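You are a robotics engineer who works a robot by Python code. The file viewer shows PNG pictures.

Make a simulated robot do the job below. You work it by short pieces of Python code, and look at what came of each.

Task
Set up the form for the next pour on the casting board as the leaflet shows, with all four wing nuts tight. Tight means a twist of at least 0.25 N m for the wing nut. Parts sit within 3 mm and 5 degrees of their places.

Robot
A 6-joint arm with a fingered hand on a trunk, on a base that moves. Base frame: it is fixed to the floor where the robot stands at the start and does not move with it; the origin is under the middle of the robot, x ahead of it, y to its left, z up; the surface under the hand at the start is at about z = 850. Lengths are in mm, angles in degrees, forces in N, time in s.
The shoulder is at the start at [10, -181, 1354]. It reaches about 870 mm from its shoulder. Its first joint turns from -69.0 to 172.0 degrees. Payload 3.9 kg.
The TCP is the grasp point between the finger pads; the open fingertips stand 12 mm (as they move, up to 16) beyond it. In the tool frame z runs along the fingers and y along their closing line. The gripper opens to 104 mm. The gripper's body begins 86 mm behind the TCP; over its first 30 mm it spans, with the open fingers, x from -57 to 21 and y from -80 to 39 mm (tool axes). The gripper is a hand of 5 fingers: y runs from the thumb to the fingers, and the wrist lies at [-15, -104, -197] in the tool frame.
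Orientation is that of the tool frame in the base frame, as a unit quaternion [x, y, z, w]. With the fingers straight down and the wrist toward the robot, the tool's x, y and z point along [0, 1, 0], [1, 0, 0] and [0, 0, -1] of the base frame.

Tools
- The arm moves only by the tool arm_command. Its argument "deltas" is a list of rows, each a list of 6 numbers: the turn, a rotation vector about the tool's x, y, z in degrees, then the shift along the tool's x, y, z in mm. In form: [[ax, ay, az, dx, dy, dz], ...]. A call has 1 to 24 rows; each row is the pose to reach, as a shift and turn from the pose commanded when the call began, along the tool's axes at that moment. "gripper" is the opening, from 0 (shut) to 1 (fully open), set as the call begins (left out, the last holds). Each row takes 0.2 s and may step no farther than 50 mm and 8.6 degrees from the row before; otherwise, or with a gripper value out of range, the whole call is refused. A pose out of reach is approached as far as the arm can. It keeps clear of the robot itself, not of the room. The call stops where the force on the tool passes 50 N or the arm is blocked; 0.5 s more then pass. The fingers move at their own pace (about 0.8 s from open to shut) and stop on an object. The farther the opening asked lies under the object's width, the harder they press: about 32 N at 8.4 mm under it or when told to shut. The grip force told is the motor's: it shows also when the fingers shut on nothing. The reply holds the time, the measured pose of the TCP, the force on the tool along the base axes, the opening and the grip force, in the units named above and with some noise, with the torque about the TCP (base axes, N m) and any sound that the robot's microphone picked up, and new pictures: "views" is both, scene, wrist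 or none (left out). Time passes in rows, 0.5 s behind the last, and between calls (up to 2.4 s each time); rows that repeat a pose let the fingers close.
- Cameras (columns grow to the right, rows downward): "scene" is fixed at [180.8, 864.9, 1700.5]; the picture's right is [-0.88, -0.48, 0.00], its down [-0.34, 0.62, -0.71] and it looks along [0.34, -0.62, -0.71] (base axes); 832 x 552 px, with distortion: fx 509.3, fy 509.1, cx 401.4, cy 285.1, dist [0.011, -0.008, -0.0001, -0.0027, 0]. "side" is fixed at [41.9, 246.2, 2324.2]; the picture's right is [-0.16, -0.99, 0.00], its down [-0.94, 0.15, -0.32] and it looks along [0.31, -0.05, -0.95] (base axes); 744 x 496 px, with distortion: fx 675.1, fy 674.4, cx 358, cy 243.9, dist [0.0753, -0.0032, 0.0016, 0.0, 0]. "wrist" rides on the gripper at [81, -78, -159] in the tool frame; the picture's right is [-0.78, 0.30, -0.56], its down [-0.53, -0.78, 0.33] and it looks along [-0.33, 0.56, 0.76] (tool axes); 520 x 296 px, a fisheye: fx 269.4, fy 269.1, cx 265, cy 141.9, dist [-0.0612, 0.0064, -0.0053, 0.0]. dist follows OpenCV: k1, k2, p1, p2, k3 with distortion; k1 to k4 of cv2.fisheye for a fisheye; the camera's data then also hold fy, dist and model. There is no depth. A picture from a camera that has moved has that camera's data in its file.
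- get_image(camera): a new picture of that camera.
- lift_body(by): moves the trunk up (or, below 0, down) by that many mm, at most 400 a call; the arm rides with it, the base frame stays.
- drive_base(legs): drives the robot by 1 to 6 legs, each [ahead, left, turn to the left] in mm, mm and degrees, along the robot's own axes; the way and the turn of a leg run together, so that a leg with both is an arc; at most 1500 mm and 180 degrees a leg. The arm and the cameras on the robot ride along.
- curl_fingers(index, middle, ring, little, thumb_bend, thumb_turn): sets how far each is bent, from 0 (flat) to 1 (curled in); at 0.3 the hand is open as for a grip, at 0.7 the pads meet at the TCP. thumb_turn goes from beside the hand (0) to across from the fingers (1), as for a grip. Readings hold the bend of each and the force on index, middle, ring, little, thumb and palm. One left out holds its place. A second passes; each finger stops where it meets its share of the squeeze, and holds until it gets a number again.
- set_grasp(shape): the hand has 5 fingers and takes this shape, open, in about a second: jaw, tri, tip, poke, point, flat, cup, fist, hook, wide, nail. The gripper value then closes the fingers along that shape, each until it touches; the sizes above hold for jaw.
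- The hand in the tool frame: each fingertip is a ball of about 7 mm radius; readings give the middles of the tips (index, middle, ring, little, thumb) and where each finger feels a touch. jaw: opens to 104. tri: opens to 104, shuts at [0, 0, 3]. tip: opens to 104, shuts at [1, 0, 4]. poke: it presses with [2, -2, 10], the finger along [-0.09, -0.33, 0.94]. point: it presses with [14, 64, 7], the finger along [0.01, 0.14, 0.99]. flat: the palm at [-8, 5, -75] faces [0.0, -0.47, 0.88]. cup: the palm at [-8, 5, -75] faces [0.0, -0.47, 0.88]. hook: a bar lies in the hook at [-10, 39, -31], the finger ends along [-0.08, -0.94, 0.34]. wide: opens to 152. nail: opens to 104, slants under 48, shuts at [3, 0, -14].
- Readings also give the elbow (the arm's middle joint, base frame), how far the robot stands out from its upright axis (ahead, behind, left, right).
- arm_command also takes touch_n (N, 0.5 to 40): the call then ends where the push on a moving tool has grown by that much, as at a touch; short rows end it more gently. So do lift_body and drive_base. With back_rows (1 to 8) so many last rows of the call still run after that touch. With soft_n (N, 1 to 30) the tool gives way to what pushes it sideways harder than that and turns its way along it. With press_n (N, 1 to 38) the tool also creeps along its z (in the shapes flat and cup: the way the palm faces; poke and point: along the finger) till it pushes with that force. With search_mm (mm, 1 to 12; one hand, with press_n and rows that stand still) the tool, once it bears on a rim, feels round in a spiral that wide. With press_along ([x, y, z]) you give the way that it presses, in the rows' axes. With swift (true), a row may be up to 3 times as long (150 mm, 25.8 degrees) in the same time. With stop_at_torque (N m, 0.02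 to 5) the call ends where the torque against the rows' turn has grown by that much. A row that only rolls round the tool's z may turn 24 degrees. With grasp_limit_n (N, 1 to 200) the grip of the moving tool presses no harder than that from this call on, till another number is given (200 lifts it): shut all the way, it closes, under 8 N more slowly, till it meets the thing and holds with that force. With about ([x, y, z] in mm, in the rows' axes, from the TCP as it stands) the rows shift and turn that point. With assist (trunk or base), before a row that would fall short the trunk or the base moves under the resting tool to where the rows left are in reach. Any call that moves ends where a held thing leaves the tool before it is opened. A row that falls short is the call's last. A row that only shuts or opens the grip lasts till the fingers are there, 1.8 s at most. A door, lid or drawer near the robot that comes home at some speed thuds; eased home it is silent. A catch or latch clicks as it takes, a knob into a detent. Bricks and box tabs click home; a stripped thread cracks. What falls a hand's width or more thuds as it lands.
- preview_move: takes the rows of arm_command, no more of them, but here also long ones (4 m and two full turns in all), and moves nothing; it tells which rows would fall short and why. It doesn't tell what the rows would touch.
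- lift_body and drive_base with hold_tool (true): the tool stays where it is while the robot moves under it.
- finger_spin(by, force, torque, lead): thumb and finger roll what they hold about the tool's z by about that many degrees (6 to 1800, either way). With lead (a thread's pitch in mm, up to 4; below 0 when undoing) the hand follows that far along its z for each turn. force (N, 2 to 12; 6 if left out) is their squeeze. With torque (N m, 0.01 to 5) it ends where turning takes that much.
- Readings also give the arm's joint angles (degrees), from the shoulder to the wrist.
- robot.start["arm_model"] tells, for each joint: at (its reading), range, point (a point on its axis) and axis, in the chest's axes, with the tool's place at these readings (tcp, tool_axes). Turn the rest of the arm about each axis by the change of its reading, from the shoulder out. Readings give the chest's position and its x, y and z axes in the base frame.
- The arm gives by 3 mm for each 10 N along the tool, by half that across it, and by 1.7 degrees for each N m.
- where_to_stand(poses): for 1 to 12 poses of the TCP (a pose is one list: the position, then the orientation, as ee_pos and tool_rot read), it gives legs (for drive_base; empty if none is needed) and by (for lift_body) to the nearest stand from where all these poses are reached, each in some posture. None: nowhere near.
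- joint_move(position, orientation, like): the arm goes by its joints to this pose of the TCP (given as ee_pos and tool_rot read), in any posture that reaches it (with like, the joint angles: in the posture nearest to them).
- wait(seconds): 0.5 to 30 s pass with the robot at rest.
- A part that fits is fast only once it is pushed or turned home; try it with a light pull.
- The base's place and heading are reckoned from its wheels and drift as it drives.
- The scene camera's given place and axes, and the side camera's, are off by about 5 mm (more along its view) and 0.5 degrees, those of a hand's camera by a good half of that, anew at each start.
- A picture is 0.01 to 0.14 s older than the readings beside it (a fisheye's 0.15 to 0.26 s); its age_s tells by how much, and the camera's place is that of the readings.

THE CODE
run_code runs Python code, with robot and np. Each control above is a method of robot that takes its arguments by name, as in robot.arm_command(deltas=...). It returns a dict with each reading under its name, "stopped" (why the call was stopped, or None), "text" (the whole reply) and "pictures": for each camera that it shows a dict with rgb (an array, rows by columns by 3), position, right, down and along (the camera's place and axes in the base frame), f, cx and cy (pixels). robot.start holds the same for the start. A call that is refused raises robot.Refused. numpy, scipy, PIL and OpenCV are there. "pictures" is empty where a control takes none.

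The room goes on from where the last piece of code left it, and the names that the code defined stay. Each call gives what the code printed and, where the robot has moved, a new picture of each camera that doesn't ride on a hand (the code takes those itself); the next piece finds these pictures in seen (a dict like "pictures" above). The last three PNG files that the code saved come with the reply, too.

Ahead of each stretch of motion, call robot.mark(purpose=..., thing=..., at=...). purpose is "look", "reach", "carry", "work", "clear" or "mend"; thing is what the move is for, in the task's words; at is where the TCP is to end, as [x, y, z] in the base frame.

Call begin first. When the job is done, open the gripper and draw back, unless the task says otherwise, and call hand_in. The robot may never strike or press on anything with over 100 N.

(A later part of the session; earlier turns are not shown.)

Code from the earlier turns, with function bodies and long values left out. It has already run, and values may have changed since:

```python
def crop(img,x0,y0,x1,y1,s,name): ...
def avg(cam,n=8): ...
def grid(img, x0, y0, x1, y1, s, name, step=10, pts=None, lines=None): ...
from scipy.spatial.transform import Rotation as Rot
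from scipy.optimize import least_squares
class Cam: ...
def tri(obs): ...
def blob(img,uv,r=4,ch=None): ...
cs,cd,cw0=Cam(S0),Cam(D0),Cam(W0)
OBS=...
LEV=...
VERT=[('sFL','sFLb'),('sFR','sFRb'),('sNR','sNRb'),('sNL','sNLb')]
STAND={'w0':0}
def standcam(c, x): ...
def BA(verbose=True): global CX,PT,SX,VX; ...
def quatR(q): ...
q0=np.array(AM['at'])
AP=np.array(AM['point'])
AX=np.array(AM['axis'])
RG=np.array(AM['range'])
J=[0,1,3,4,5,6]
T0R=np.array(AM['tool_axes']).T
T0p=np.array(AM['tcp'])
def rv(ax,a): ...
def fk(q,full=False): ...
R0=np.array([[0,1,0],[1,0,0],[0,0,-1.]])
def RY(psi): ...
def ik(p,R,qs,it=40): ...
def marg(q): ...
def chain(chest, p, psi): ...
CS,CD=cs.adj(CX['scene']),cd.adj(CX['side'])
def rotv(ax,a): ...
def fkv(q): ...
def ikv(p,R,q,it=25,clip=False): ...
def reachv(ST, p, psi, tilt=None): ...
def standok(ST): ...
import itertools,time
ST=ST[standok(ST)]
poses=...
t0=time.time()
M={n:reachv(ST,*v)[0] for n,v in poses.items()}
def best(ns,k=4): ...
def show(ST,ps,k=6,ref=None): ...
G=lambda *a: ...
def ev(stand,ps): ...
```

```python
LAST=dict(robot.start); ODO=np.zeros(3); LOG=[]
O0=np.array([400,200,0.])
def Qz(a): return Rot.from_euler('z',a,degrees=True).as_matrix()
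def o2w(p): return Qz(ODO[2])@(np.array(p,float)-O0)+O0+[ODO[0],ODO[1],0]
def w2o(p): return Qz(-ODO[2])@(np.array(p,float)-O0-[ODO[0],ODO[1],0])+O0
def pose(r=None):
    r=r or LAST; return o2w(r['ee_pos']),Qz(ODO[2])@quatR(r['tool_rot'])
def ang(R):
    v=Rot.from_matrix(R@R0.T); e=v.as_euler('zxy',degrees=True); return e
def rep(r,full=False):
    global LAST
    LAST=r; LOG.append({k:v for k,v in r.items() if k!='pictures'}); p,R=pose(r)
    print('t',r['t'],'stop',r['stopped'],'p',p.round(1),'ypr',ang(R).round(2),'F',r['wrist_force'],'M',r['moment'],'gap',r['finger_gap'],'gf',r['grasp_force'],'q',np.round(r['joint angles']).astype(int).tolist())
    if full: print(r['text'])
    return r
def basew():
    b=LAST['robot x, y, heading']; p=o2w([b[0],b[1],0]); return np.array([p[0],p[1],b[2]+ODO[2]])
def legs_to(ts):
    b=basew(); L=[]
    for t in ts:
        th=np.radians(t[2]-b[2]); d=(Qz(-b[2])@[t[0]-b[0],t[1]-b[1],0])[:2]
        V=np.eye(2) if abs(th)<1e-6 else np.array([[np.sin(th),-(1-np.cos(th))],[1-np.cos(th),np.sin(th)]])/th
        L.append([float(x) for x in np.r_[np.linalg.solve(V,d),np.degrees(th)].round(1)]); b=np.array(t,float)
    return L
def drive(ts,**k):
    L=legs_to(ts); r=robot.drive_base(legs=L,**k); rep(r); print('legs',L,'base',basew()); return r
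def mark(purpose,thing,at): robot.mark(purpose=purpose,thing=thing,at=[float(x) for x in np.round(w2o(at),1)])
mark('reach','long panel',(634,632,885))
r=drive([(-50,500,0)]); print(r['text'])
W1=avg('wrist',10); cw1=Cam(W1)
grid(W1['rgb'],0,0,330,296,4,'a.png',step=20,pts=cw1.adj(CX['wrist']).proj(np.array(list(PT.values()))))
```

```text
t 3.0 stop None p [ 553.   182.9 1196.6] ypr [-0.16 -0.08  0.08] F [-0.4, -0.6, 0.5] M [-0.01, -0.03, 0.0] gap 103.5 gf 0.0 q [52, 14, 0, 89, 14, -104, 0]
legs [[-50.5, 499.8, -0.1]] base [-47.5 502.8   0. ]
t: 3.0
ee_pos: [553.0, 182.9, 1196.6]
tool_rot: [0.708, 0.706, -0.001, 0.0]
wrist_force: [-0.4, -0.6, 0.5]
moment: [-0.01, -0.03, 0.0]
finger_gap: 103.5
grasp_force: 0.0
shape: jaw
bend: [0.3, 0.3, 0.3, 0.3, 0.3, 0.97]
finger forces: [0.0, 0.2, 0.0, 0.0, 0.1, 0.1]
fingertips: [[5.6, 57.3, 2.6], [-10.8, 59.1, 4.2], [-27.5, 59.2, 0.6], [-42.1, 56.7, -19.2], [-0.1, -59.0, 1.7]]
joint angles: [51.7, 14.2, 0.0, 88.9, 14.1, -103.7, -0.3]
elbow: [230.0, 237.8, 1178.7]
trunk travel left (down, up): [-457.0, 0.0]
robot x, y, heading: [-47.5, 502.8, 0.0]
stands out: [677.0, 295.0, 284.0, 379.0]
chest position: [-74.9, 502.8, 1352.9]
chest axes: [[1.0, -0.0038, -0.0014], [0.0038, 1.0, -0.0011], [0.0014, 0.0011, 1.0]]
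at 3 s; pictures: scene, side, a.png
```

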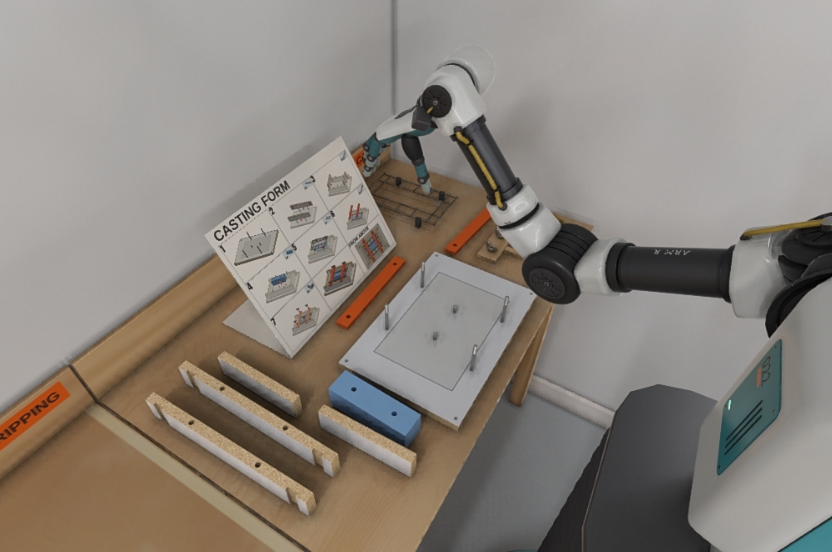

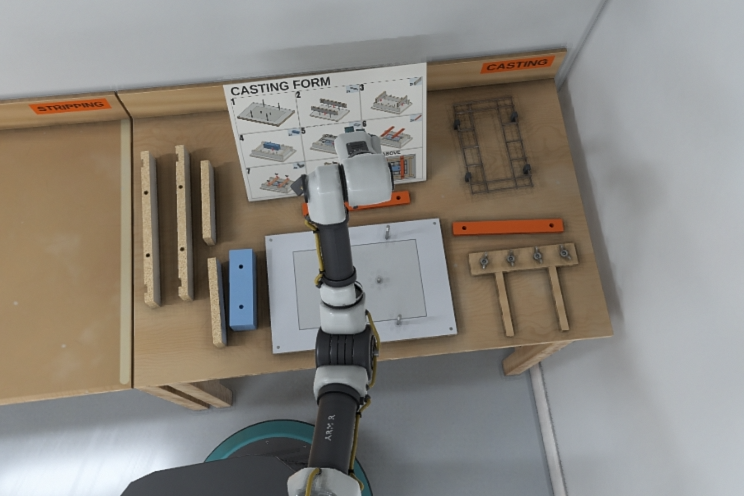

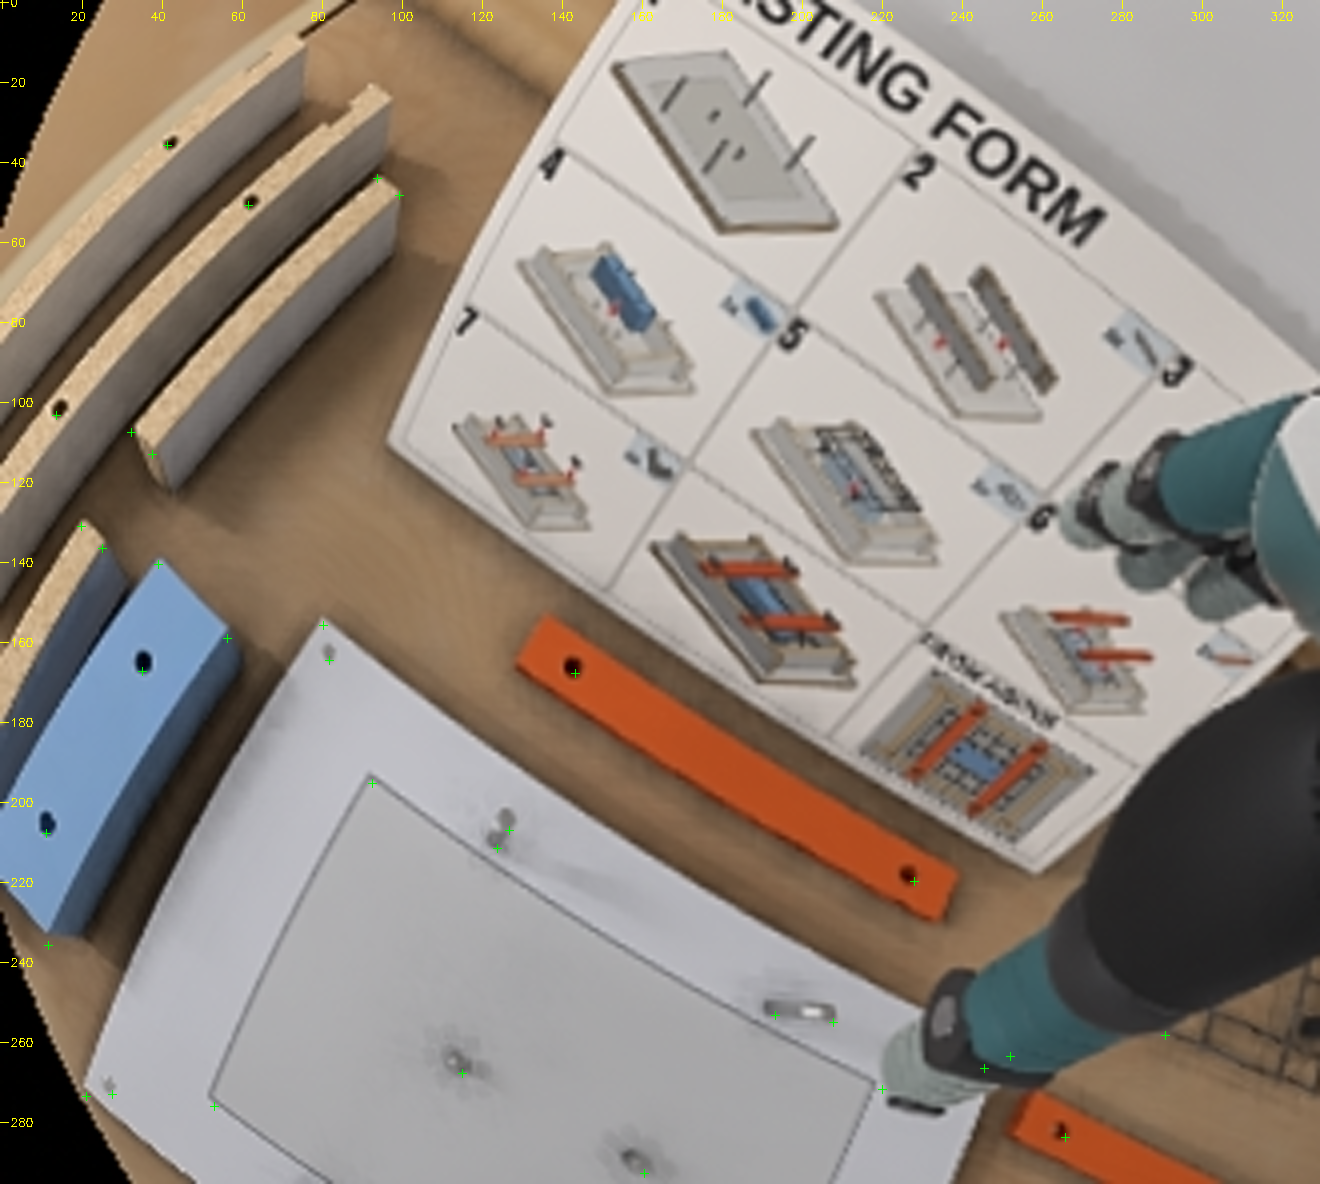

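```python
def addview(v,stand,P,items):
    c=Cam(P); STAND[v]=stand
    for k,uv,r in items:
        if r: uv=blob(P['rgb'],uv,r,0 if k[0]=='b' else None)
        OBS.append(('wrist',c,k,np.array(uv,float),0.2 if r else 0.5,v))
addview('w1',1,W1,[('L1f',(42.2,35.2),2.8),('L2f',(62.3,50),2.8),('L2n',(14.4,101.7),3),('Bf',(35.3,164.9),4),('Bn',(11.2,205.2),4),('b1L',(142.6,166.1),4),('b1R',(226.4,218.3),3.6),('b2L',(264.8,282.3),3),('scFL',(81.7,162.7),3.4),('scNL',(26.6,270.7),0),('rFL',(92,193.2),0),('rFR',(218.3,269.7),0),('rNL',(51.8,273.8),0),('sFL',(126.2,204.2),0),('sFLb',(123.7,209.2),0),('bdFL',(80,153.7),0),('Ba',(39.3,138.6),0),('Bb',(56.6,156.8),0)])
sd=BA(); print({n:PT[n] for n in ['L1f','L1n','sFL','sFR','scFL','b1L']})
ODO=SX[1].copy()
drive([(-30,800,5),(20,1000,20)])
W2=avg('wrist',10)
def wcam(P): return standcam(Cam(P).adj(CX['wrist']),ODO)
grid(W2['rgb'],0,0,520,296,2.8,'a.png',step=20,pts=wcam(W2).proj(np.array(list(PT.values()))))
```

```text
cost 25.513123765294907 166
{'scene': array([-0.01, -0.5 ,  0.47, -0.15,  3.14,  3.25]), 'side': array([-0.06,  0.16, -0.04, -0.03,  1.68,  0.88]), 'wrist': array([-0.27, -0.08, -0.28,  1.41, -0.69, -0.92])} {0: array([0., 0., 0.]), 1: array([-3.33, -2.36,  0.09])} sd wrist [0.19 0.16 0.18 2.72 2.72 3.62]
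scene None rms 0.16 []
side None rms 0.2 []
wrist w0 rms 0.24 []
wrist w1 rms 0.15 []
{'L1f': array([711.15, 629.71, 899.46]), 'L1n': array([561.  , 634.95, 899.46]), 'sFL': array([535.89, 256.23, 939.6 ]), 'sFR': array([527.8 , 105.97, 939.6 ]), 'scFL': array([565.37, 368.16, 864.56]), 'b1L': array([629.95, 261.4 , 857.49])}
t 6.9 stop None p [ 694.1  911.9 1195.6] ypr [20.77  0.06  0.09] F [0.3, 0.7, -0.2] M [0.01, 0.02, -0.02] gap 103.6 gf 0.1 q [52, 14, 0, 89, 14, -104, 0]
legs [[34.6, 299.1, 4.9], [92.4, 185.0, 15.0]] base [ 19.33 994.15  20.69]
at 7 s; pictures: scene, side, a.png
```

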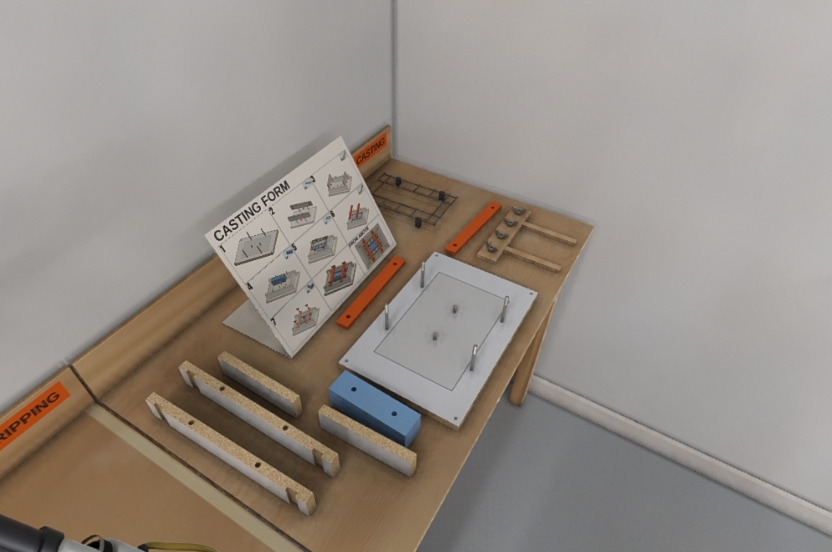

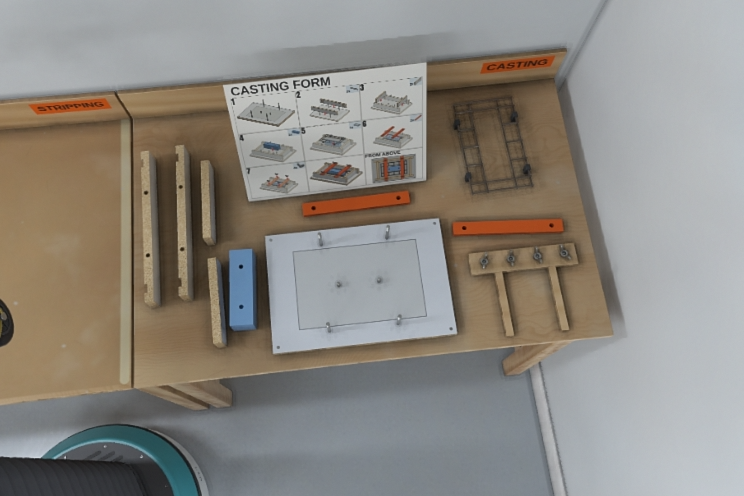

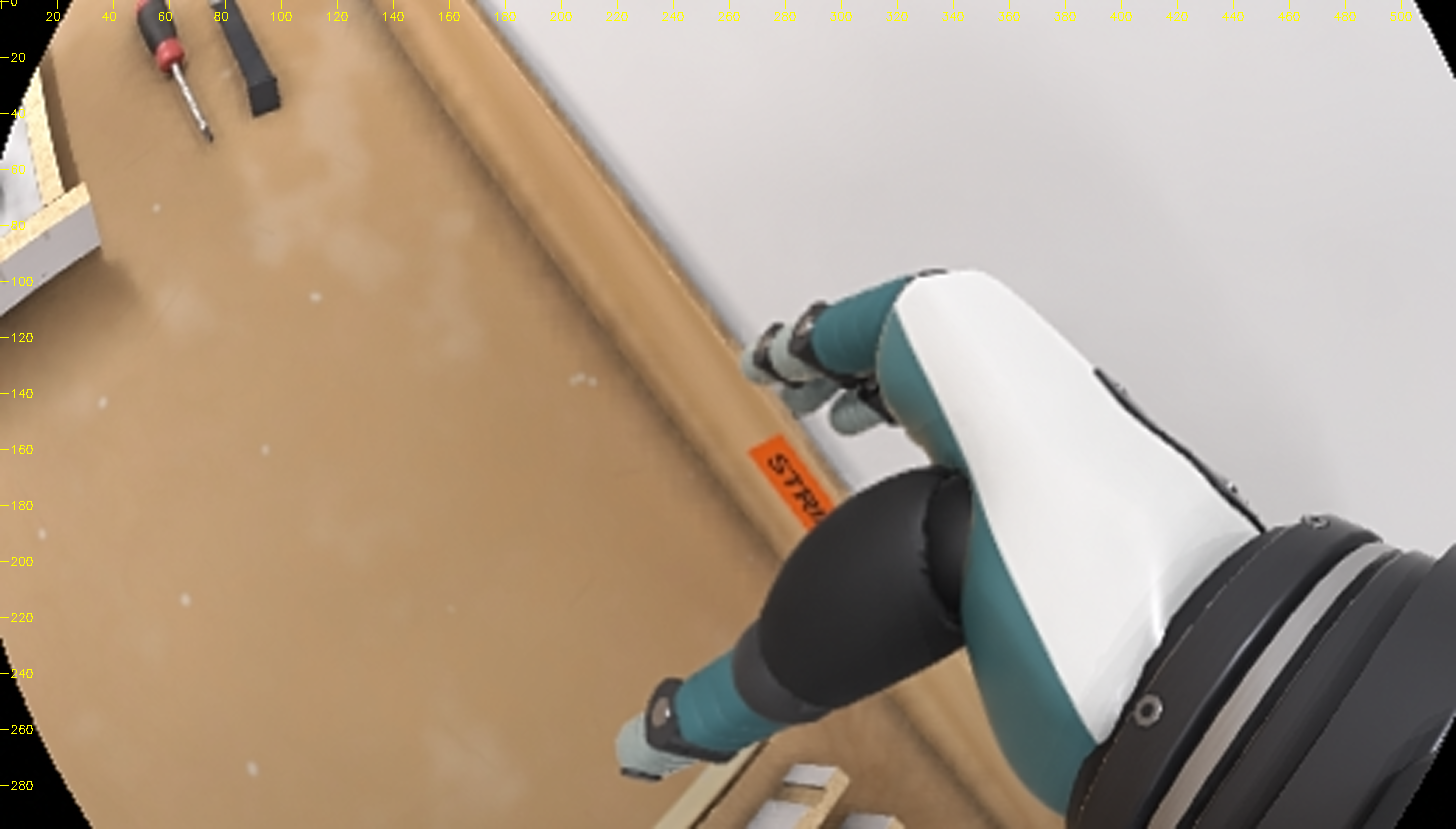

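```python
from scipy.interpolate import PchipInterpolator
def asR(a): return RY(a) if np.ndim(a)==0 else np.array(a)
def rows_for(wps,vmax=42,wmax=7.6,ease=True,nmin=1):
    p0,Ra=pose(); pts=[np.zeros(6)]
    for p,a in wps:
        v=np.degrees(Rot.from_matrix(Ra.T@asR(a)).as_rotvec()); n=np.linalg.norm(v)
        if n>1e-6:
            alt=v*(1-360/n)
            if np.linalg.norm(alt-pts[-1][:3])<np.linalg.norm(v-pts[-1][:3]): v=alt
        pts.append(np.r_[v,Ra.T@(np.array(p,float)-p0)])
    pts=np.array(pts); cost=lambda d:np.maximum(np.linalg.norm(d[:,:3],axis=1)/wmax,np.linalg.norm(d[:,3:],axis=1)/vmax)+1e-6
    s=np.r_[0,np.cumsum(cost(np.diff(pts,axis=0)))]
    dn=PchipInterpolator(s,pts)(np.linspace(0,s[-1],400)); c=np.r_[0,np.cumsum(cost(np.diff(dn,axis=0)))]; L=c[-1]
    n=max(nmin,int(np.ceil(L+(1.3 if ease and L>1 else 0))))
    w=np.ones(n)
    if ease and n>=4: w[0]=.55;w[-1]=.35;w[-2]=.8
    elif ease and n==3: w[0]=.8;w[-1]=.6
    u=np.cumsum(w)/w.sum()*L
    return np.array([np.interp(u,c,dn[:,i]) for i in range(6)]).T
def go(wps,vmax=42,wmax=7.6,ease=True,nmin=1,hold=0,dry=False,**k):
    rows=rows_for(wps,vmax,wmax,ease,nmin); rows=np.vstack([rows]+[rows[-1:]]*hold)
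    assert len(rows)<=24,len(rows)
    D=[[float(x) for x in r.round(3)] for r in rows]
    pv=robot.preview_move(deltas=D)
    global PV; PV=pv
    if dry: print(len(D),pv['text']); return pv
    assert pvok(pv),pv['text']
    return rep(robot.arm_command(deltas=D,**k))
pv=go([((660,760,1030),-35),((636,632.3,950),-92)],dry=True); print(pv)
```

```text
17 every row is in reach
fingertips at the last pose, as now bent (base frame): [[642.0, 576.0, 949.0], [625.0, 576.0, 948.0], [608.0, 576.0, 952.0], [593.0, 579.0, 971.0], [641.0, 693.0, 950.0]]
{'stopped': None, 'text': 'every row is in reach\nfingertips at the last pose, as now bent (base frame): [[642.0, 576.0, 949.0], [625.0, 576.0, 948.0], [608.0, 576.0, 952.0], [593.0, 579.0, 971.0], [641.0, 693.0, 950.0]]', 'every row is in reach': '', 'fingertips at the last pose, as now bent (base frame)': [[642.0, 576.0, 949.0], [625.0, 576.0, 948.0], [608.0, 576.0, 952.0], [593.0, 579.0, 971.0], [641.0, 693.0, 950.0]], 'pictures': {}}
at 7 s; pictures: scene, side
```

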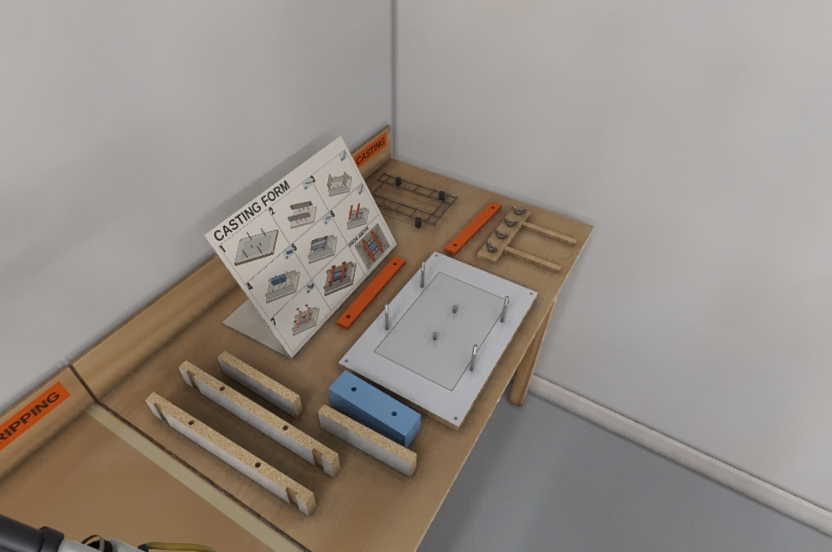

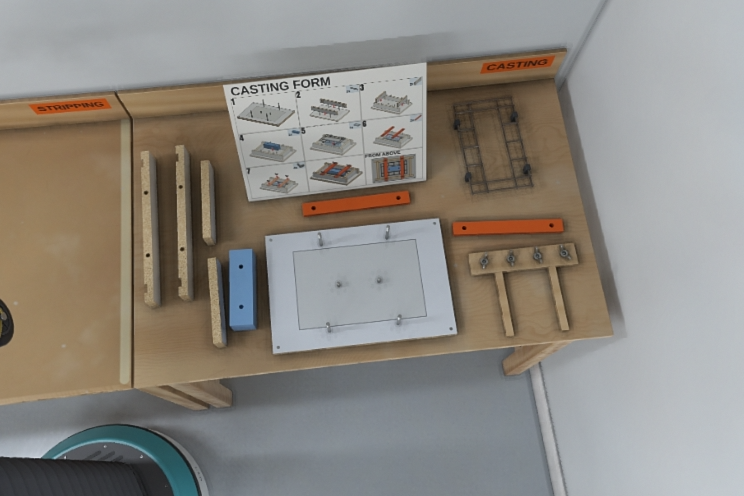

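```python
def pvok(pv): return pv['text'].startswith('every row is in reach')
r=go([((660,760,1030),-35),((636,632.3,945),-92)],gripper=38/104); print(r['fingertips'],r['chest position'])
W3=avg('wrist',10)
grid(W3['rgb'],0,0,520,296,2.8,'a.png',step=20,pts=wcam(W3).proj(np.array(list(PT.values()))))
```

```text
t 11.6 stop None p [633.6 630.9 947.3] ypr [-92.2   -0.23   0.  ] F [0.1, -0.5, 0.1] M [0.0, 0.02, 0.01] gap 37.4 gf 0.1 q [31, 26, 0, 60, -15, -99, 96]
[[6.0, 25.7, 3.8], [-10.8, 26.1, 4.6], [-27.0, 27.1, -1.0], [-41.6, 29.1, -11.3], [0.2, -27.1, 2.6]] [-1.3, 985.0, 1353.6]
at 12 s; pictures: scene, side, a.png
```

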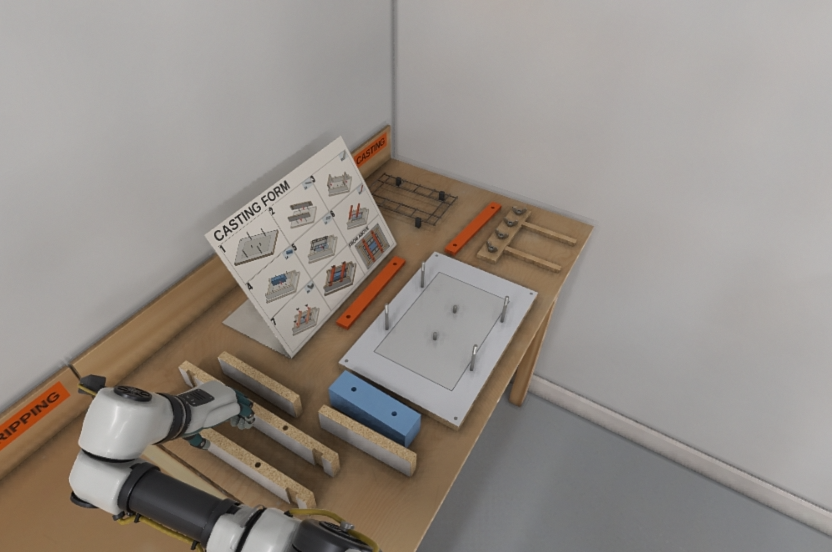

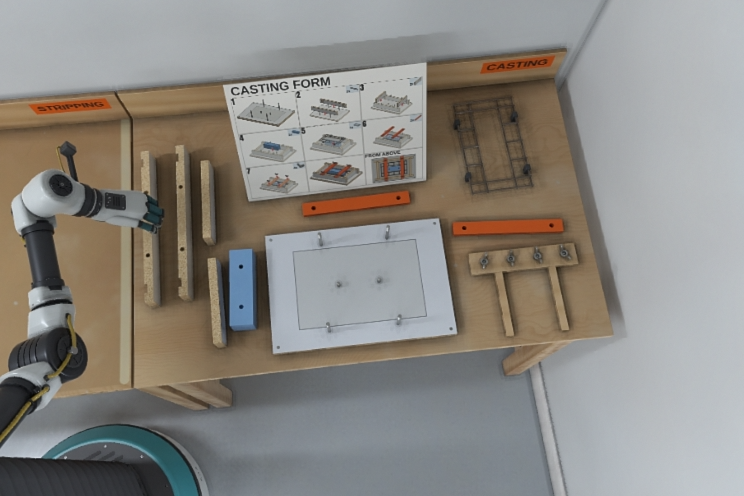

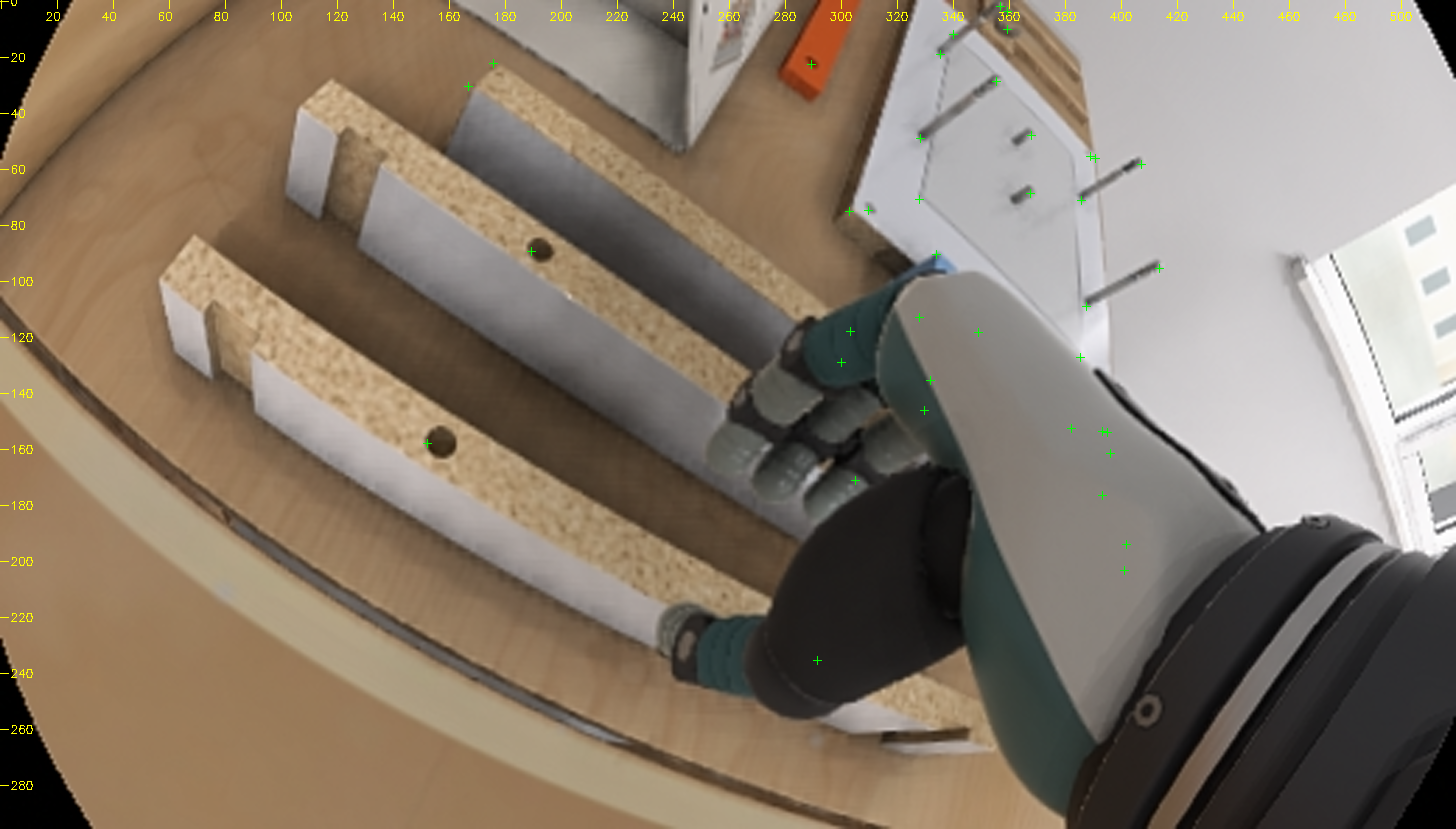

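```python
grid(W3['rgb'],270,0,430,130,8,'a.png')
grid(W3['rgb'],50,10,230,180,7,'b.png')
def tipcirc(c,r,rad=7):
    p=np.array(r['ee_pos']);R=quatR(r['tool_rot']); L=[]
    for t in r['fingertips']:
        X=p+R@np.array(t); d=X-c.C; d/=np.linalg.norm(d); a=np.cross(d,[0,0,1.]); a/=np.linalg.norm(a); b=np.cross(d,a); th=np.linspace(0,2*np.pi,30)
        L.append(c.proj(X+rad*(np.outer(np.cos(th),a)+np.outer(np.sin(th),b))))
    return L
grid(W3['rgb'],215,120,325,255,8,'c.png',lines=tipcirc(Cam(W3).adj(CX['wrist']),LAST))
```

```text
at 12 s; pictures: a.png, b.png, c.png
```

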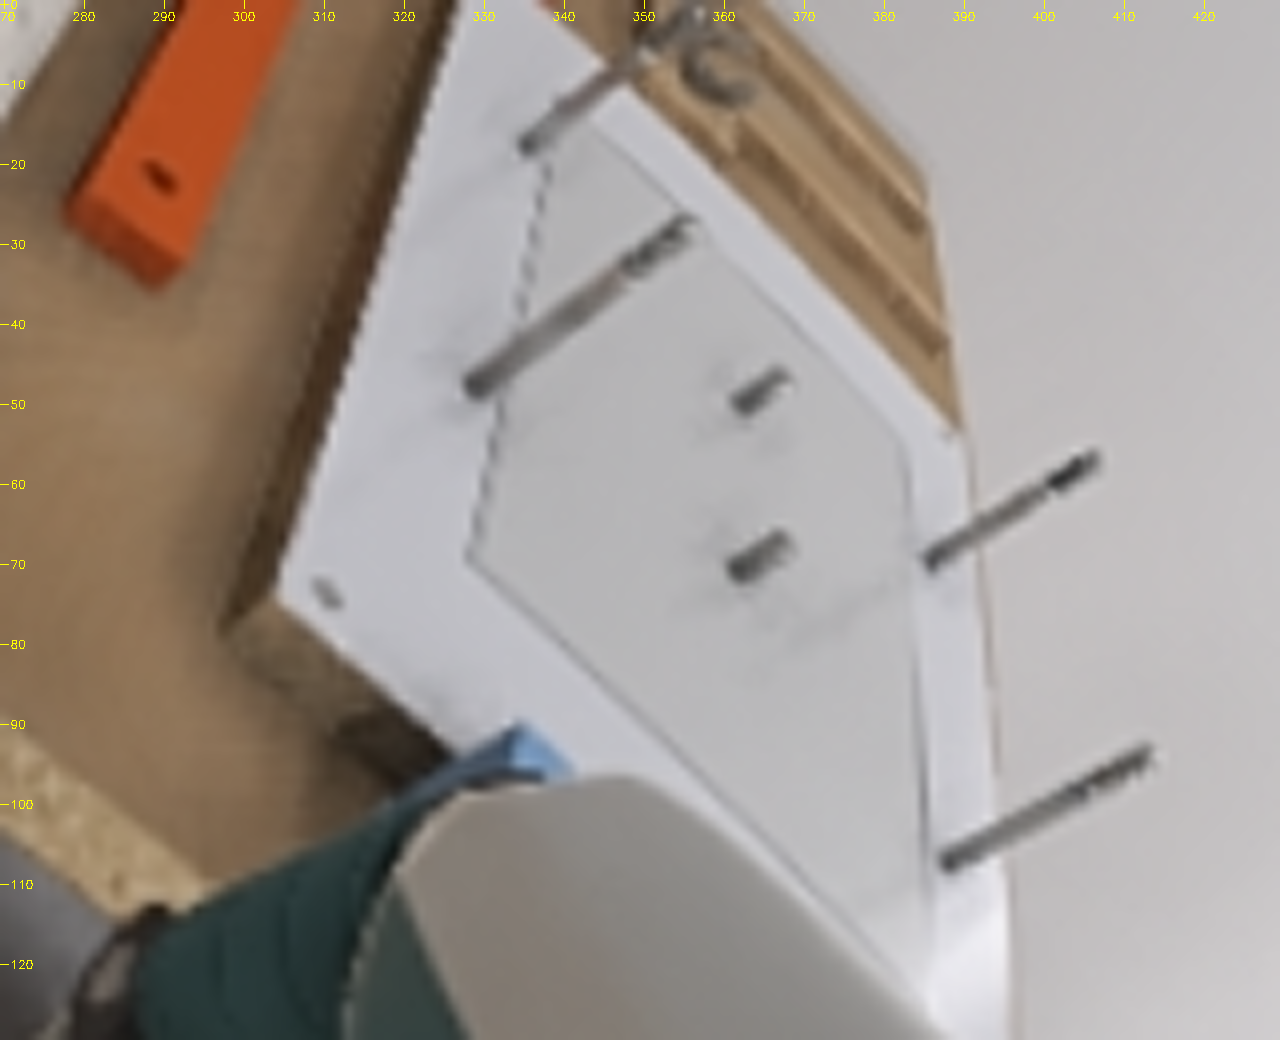

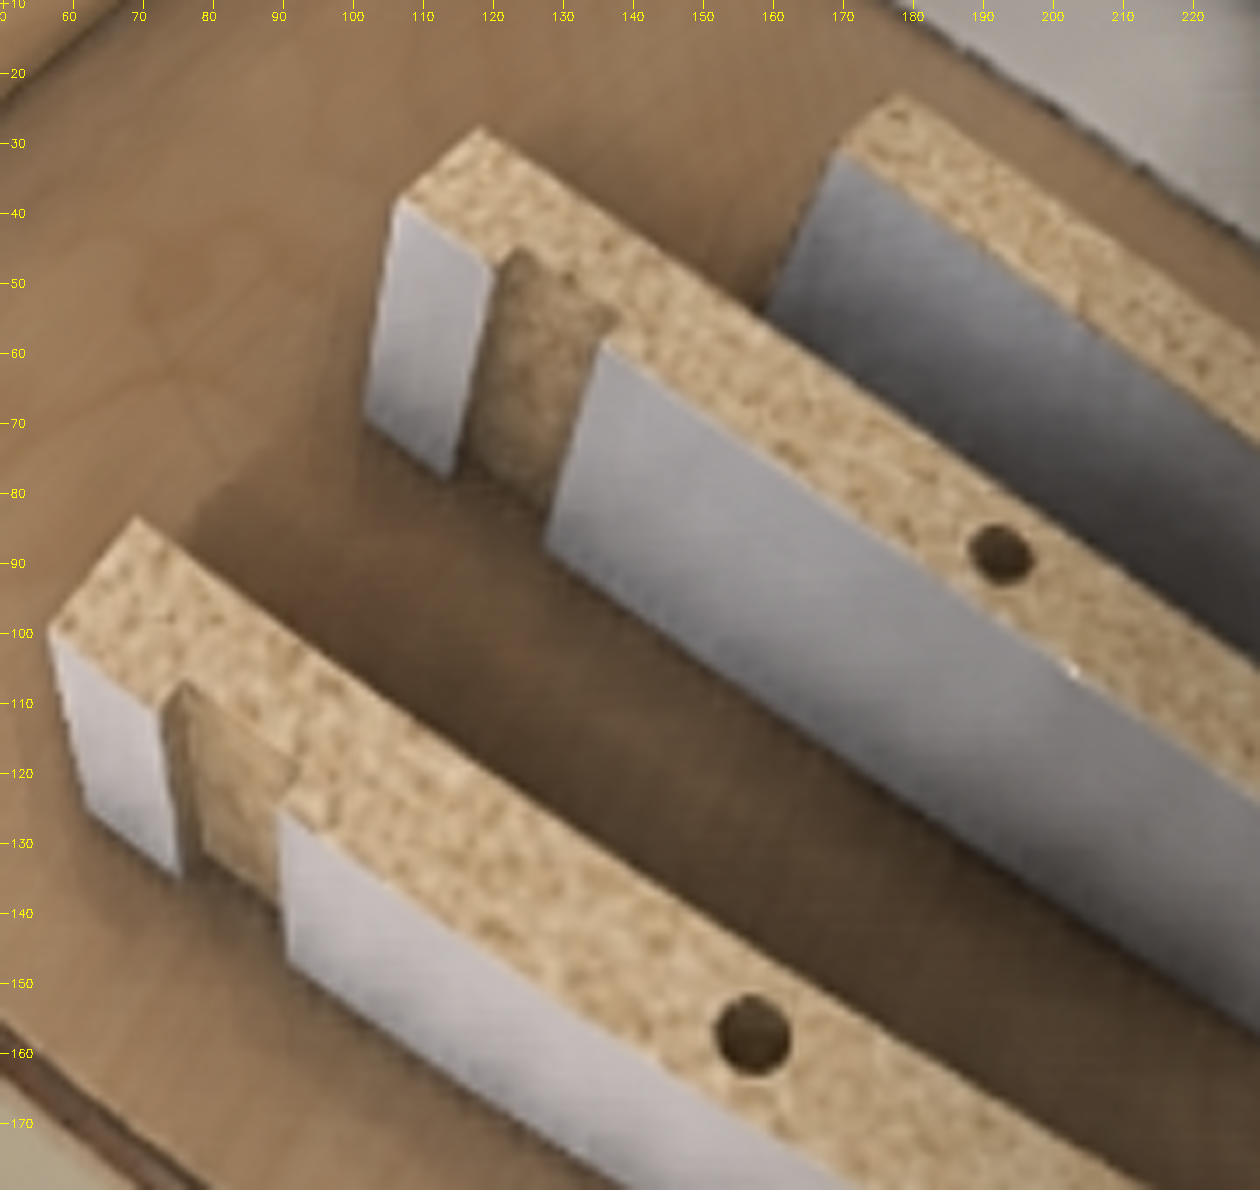

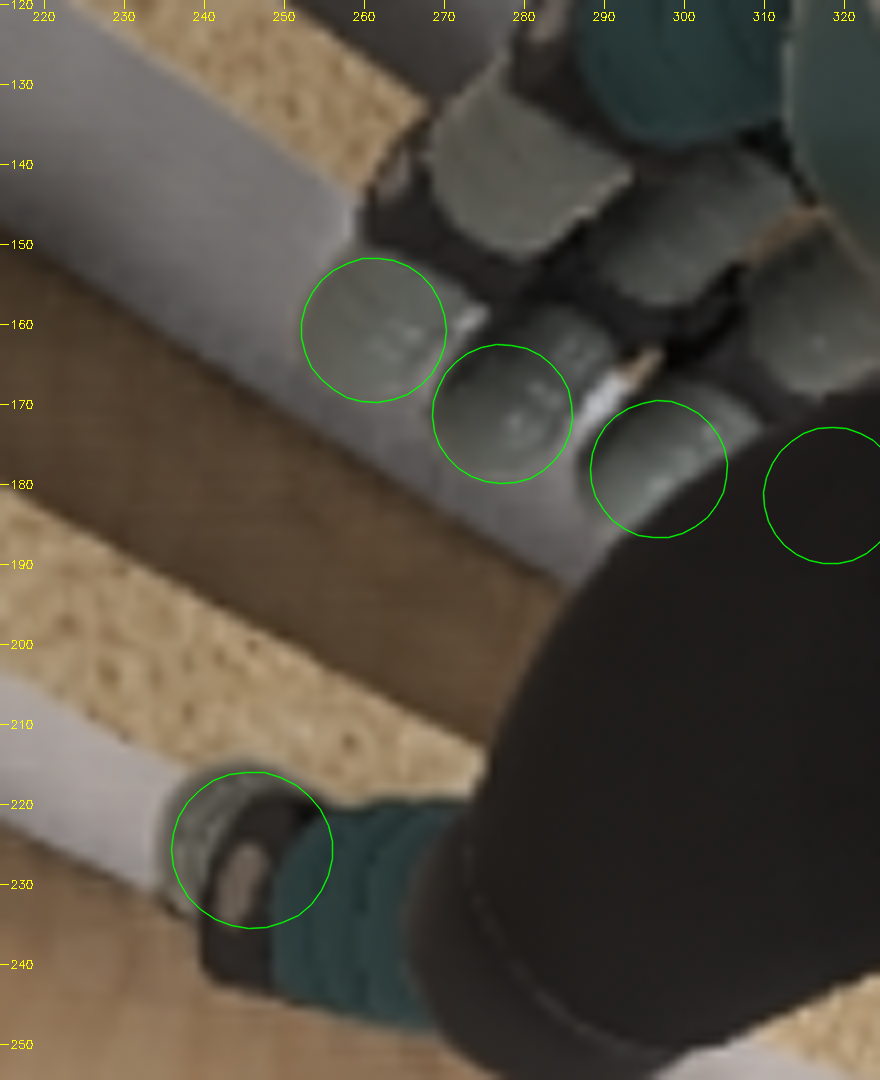

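```python
import inspect
TOOLOBS=[]
def BA(verbose=True):
    global PT,CX,SX,VX,XB
    names=sorted({o[2] for o in OBS}); views=sorted({o[5] for o in OBS if o[5]}); ns=max(STAND.values())
    init={}
    for n in names:
        ob=[(o[1],o[3]) for o in OBS if o[2]==n]
        init[n]=PT[n] if n in PT else (tri(ob)[0] if len(ob)>1 else ob[0][0].onz(ob[0][1],860))
    ci={'scene':0,'side':6,'wrist':12}; o1=18; o2=o1+3*ns; o3=o2+6*len(views)
    x0=np.r_[CX['scene'],CX['side'],CX['wrist'],np.concatenate([SX.get(i+1,ODO) for i in range(ns)]),np.concatenate([VX.get(v,np.zeros(6)) for v in views]),np.concatenate([init[n] for n in names])]; ix={n:i for i,n in enumerate(names)}
    groups={}
    for o in OBS: groups.setdefault((o[0],id(o[1]),o[5]),[]).append(o)
    G_=[(g[0][0],g[0][1],g[0][5],np.array([ix[o[2]] for o in g]),np.array([o[3] for o in g]),np.array([o[4] for o in g])[:,None],[o[2] for o in g]) for g in groups.values()]
    def mk(x,k,c,v):
        c=c.adj(x[ci[k]:ci[k]+6])
        if v:
            j=views.index(v); c=c.adj(x[o2+6*j:o2+6*j+6]); s=STAND[v]
            if s: c=standcam(c,x[o1+3*(s-1):o1+3*s])
        return c
    LV=[[ix[n] for n in g if n in ix] for g in LEV]
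    def f(x):
        X=x[o3:].reshape(-1,3); r=[x[0:6]/[.5,.5,.5,5,5,8],x[6:12]/[.5,.5,.5,5,5,8],x[12:18]/[.3,.3,.3,3,3,4],x[o1:o2]/np.tile([15,15,1.5],ns),x[o2:o3]/np.tile([.1,.1,.1,.35,.35,.35],len(views))]
        for k,c,v,I,uv,sg,_ in G_: r.append(((mk(x,k,c,v).proj(X[I])-uv)/sg).ravel())
        for c,Xk,uv,sg in TOOLOBS: r.append((c.adj(x[12:18]).proj(Xk)-uv)/sg)
        for g in LV:
            if len(g): z=X[g,2]; r.append((z-z.mean())/.15)
        for a,b in VERT: r.append((X[ix[a],:2]-X[ix[b],:2])/.15)
        return np.concatenate(r)
    s=least_squares(f,x0,loss='soft_l1',f_scale=2,x_scale='jac',max_nfev=25); x=s.x
    PT={n:x[o3:].reshape(-1,3)[ix[n]] for n in names}; CX={k:x[i:i+6] for k,i in ci.items()}; SX={0:np.zeros(3)}; SX.update({i+1:x[o1+3*i:o1+3*i+3] for i in range(ns)}); VX={v:x[o2+6*j:o2+6*j+6] for j,v in enumerate(views)}
    sd=np.sqrt(np.diag(np.linalg.pinv(s.jac.T@s.jac)))
    global CS,CD; CS,CD=cs.adj(CX['scene']),cd.adj(CX['side'])
    if verbose:
        print('cost',s.cost,len(s.fun)-len(x)); print(CX,SX,'sd wrist',sd[12:18])
        for k,c,v,I,uv,sg,nm in G_:
            e=mk(x,k,c,v).proj(x[o3:].reshape(-1,3)[I])-uv
            print(k,v,'rms',np.sqrt((e**2).mean()).round(2),VX.get(v,''),[(n,ee) for n,ee,s_ in zip(nm,e,sg[:,0]) if np.abs(ee).max()>3*s_])
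def vcam(v,P): return standcam(Cam(P).adj(CX['wrist']).adj(VX[v]),SX[STAND[v]])
c=Cam(W3); tp=np.array(LAST['ee_pos'])+np.array(LAST['fingertips'])@quatR(LAST['tool_rot']).T
TOOLOBS+=[(c,tp[0],np.array([260.9,160.3]),.7),(c,tp[4],np.array([245.3,225.3]),.8),(c,tp[1],np.array([276.7,171.]),.8)]
addview('w3',2,W3,[('L1f',(157.2,157.4),8),('L2f',(192.6,88.7),6.5),('b1L',(289.6,21.6),3.6),('scFL',(310.3,73.7),3.2),('rFL',(328,69.4),0),('bdFL',(303.6,74.2),0),('E1a',(168.8,30.7),0),('E1b',(178.2,22.5),0),('Bb',(334.8,89.6),0),('sFLb',(328.6,48),0),('sFL',(355.7,27.2),0),('sFRb',(335,18),0),('sNRb',(385.5,70.1),0),('sNR',(406.5,56.6),0),('sNLb',(387.6,107.4),0),('sNL',(413.4,93.6),0),('pL',(368,66.8),0),('pR',(367.8,46.5),0)])
BA(); ODO=SX[2].copy(); c=vcam('w3',W3)
print({n:PT[n] for n in ['L1f','L1n','L2f','L2n','sFL','sFR','sNL','sNR','scFL','b1L']}); print(pose()[0],ang(pose()[1]))
zt=PT['L1f'][2]
def frame(a,b):
    o=(PT[a]+PT[b])/2; u=PT[a]-PT[b]; u[2]=0; u/=np.linalg.norm(u); return o,np.array([u,[-u[1],u[0],0],[0,0,1]])
for nm,fr,uvs in [('L1',frame('L1f','L1n'),[(56.5,99),(69,83),(72.3,110.8),(76,106.6),(92.6,118.8),(89,124)]),('L2',frame('L2f','L2n'),[(106,38.5),(118,27.6),(120.3,48.2),(123.6,45),(138.5,54.4),(135.3,58.2)])]:
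    print(nm,np.degrees(np.arctan2(fr[1][0,1],fr[1][0,0])),[(fr[1]@(c.onz(uv,zt)-fr[0]))[:2] for uv in uvs])
def zat(c,uv,xy):
    d=c.ray(uv); t=((np.array(xy[:2])-c.C[:2])@d[:2])/(d[:2]@d[:2]); return (c.C+t*d)[2]
print('table',zat(c,(127.4,87.5),c.onz((135.3,58.2),zt)),zat(c,(90.7,147),c.onz((89,124),zt)),zat(c,(113.8,78),c.onz((120.3,48.2),zt)),zat(c,(297.3,78),PT['bdFL']))
print('hole dia',np.linalg.norm(c.onz((151.7,157.4),zt)-c.onz((162.7,157.4),zt)))
```

```text
cost 28.186458581491728 208
{'scene': array([-0.02, -0.49,  0.45,  0.41,  2.33,  4.29]), 'side': array([-0.08,  0.14, -0.05,  0.2 ,  2.04,  1.59]), 'wrist': array([-0.27, -0.09, -0.29,  1.71, -0.42, -1.03])} {0: array([0., 0., 0.]), 1: array([-3.36, -2.85,  0.1 ]), 2: array([-3.14,  0.96, -0.41])} sd wrist [0.14 0.12 0.16 0.5  0.69 2.15]
scene None rms 0.17  []
side None rms 0.2  []
wrist w0 rms 0.23 [ 0.01 -0.01  0.   -0.07  0.04  0.12] []
wrist w1 rms 0.15 [-0.04  0.   -0.03  0.1  -0.06 -0.14] []
wrist w3 rms 0.15 [-0.   -0.   -0.   -0.01  0.01  0.01] []
{'L1f': array([710.98, 628.54, 900.23]), 'L1n': array([560.96, 633.81, 900.23]), 'L2f': array([712.84, 550.31, 900.28]), 'L2n': array([563.04, 558.99, 900.24]), 'sFL': array([535.86, 255.4 , 940.5 ]), 'sFR': array([527.66, 105.41, 940.5 ]), 'sNL': array([336.53, 265.85, 940.51]), 'sNR': array([328.67, 115.89, 940.5 ]), 'scFL': array([565.3 , 367.3 , 865.16]), 'b1L': array([629.99, 260.52, 858.05])}
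[637.55 632.15 947.3 ] [-92.7   -0.23   0.01]
L1 -2.0135171399524707 [array([180.73,   8.66]), array([181.01, -10.15]), array([160.48,   8.22]), array([160.01,   3.23]), array([140.3 ,   3.16]), array([140.28,   8.71])]
L2 -3.3169864654549692 [array([180.36,   9.6 ]), array([180.72,  -9.96]), array([160.05,   9.25]), array([160.08,   3.9 ]), array([140.58,   2.93]), array([140.19,   8.75])]
table 845.563205262734 843.2538873874216 846.538145811484 850.038687840564
hole dia 9.591903866347197
at 12 s; pictures: none, as the robot has not moved
```

```python
def grip(g,n=1,**k):
    r=rep(robot.arm_command(deltas=[[0,0,0,0,0,0]]*n,gripper=g,**k)); print(r['fingertips'],r['finger forces']); return r
c1=(PT['L1f']+PT['L1n'])/2
go([((c1[0],c1[1],882),-92.0)],vmax=25)
r=grip(0); print(r['text'])
W4=avg('wrist',10)
grid(W4['rgb'],0,0,520,296,2.8,'a.png',step=20,pts=wcam(W4).proj(np.array(list(PT.values()))))
```

```text
t 12.7 stop None p [637.9 632.7 882.8] ypr [-92.13  -0.11   0.  ] F [-0.5, 0.5, -0.7] M [-0.01, 0.01, -0.02] gap 37.4 gf 0.0 q [32, 24, 0, 48, -17, -88, 100]
t 14.5 stop None p [636.6 631.1 881. ] ypr [-92.24  -0.11   0.12] F [-0.3, -0.5, 0.5] M [-0.01, 0.03, -0.08] gap 10.6 gf 31.9 q [32, 24, 0, 48, -17, -88, 100]
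[[14.5, 11.9, 3.2], [-10.4, 11.9, 3.4], [-26.8, 12.0, -0.3], [-42.2, 11.4, -12.3], [3.0, -14.9, 2.9]] [21.5, 7.1, 3.3, 1.6, 33.3, 0.0]
t: 14.5
ee_pos: [636.7, 631.8, 881.0]
tool_rot: [1.0, -0.016, -0.001, 0.001]
wrist_force: [-0.3, -0.5, 0.5]
mean force: [-0.06, -0.22, 0.1]
moment: [-0.01, 0.03, -0.08]
finger_gap: 10.6
grasp_force: 31.9
shape: jaw
bend: [0.64, 0.67, 0.67, 0.69, 0.64, 1.0]
finger forces: [21.5, 7.1, 3.3, 1.6, 33.3, 0.0]
fingertips: [[14.5, 11.9, 3.2], [-10.4, 11.9, 3.4], [-26.8, 12.0, -0.3], [-42.2, 11.4, -12.3], [3.0, -14.9, 2.9]]
touch: [[15.1, 7.9, 4.0], [-11.2, 7.3, 2.5], [-26.7, 6.8, -0.2], [-41.4, 7.0, -12.4], [3.1, -10.7, 3.2]]
joint angles: [32.0, 23.6, 0.0, 47.7, -17.0, -87.8, 99.9]
elbow: [315.6, 775.4, 1110.5]
joints allow a turn about the tool's z of: [20.0, -150.0]
trunk travel left (down, up): [-457.0, 0.0]
robot x, y, heading: [23.9, 996.9, 20.6]
stands out: [522.0, 324.0, 291.0, 607.0]
chest position: [-1.3, 985.1, 1353.6]
chest axes: [[0.9361, 0.3517, -0.001], [-0.3517, 0.9361, 0.0034], [0.0021, -0.0028, 1.0]]
at 14 s; pictures: scene, side, a.png
```

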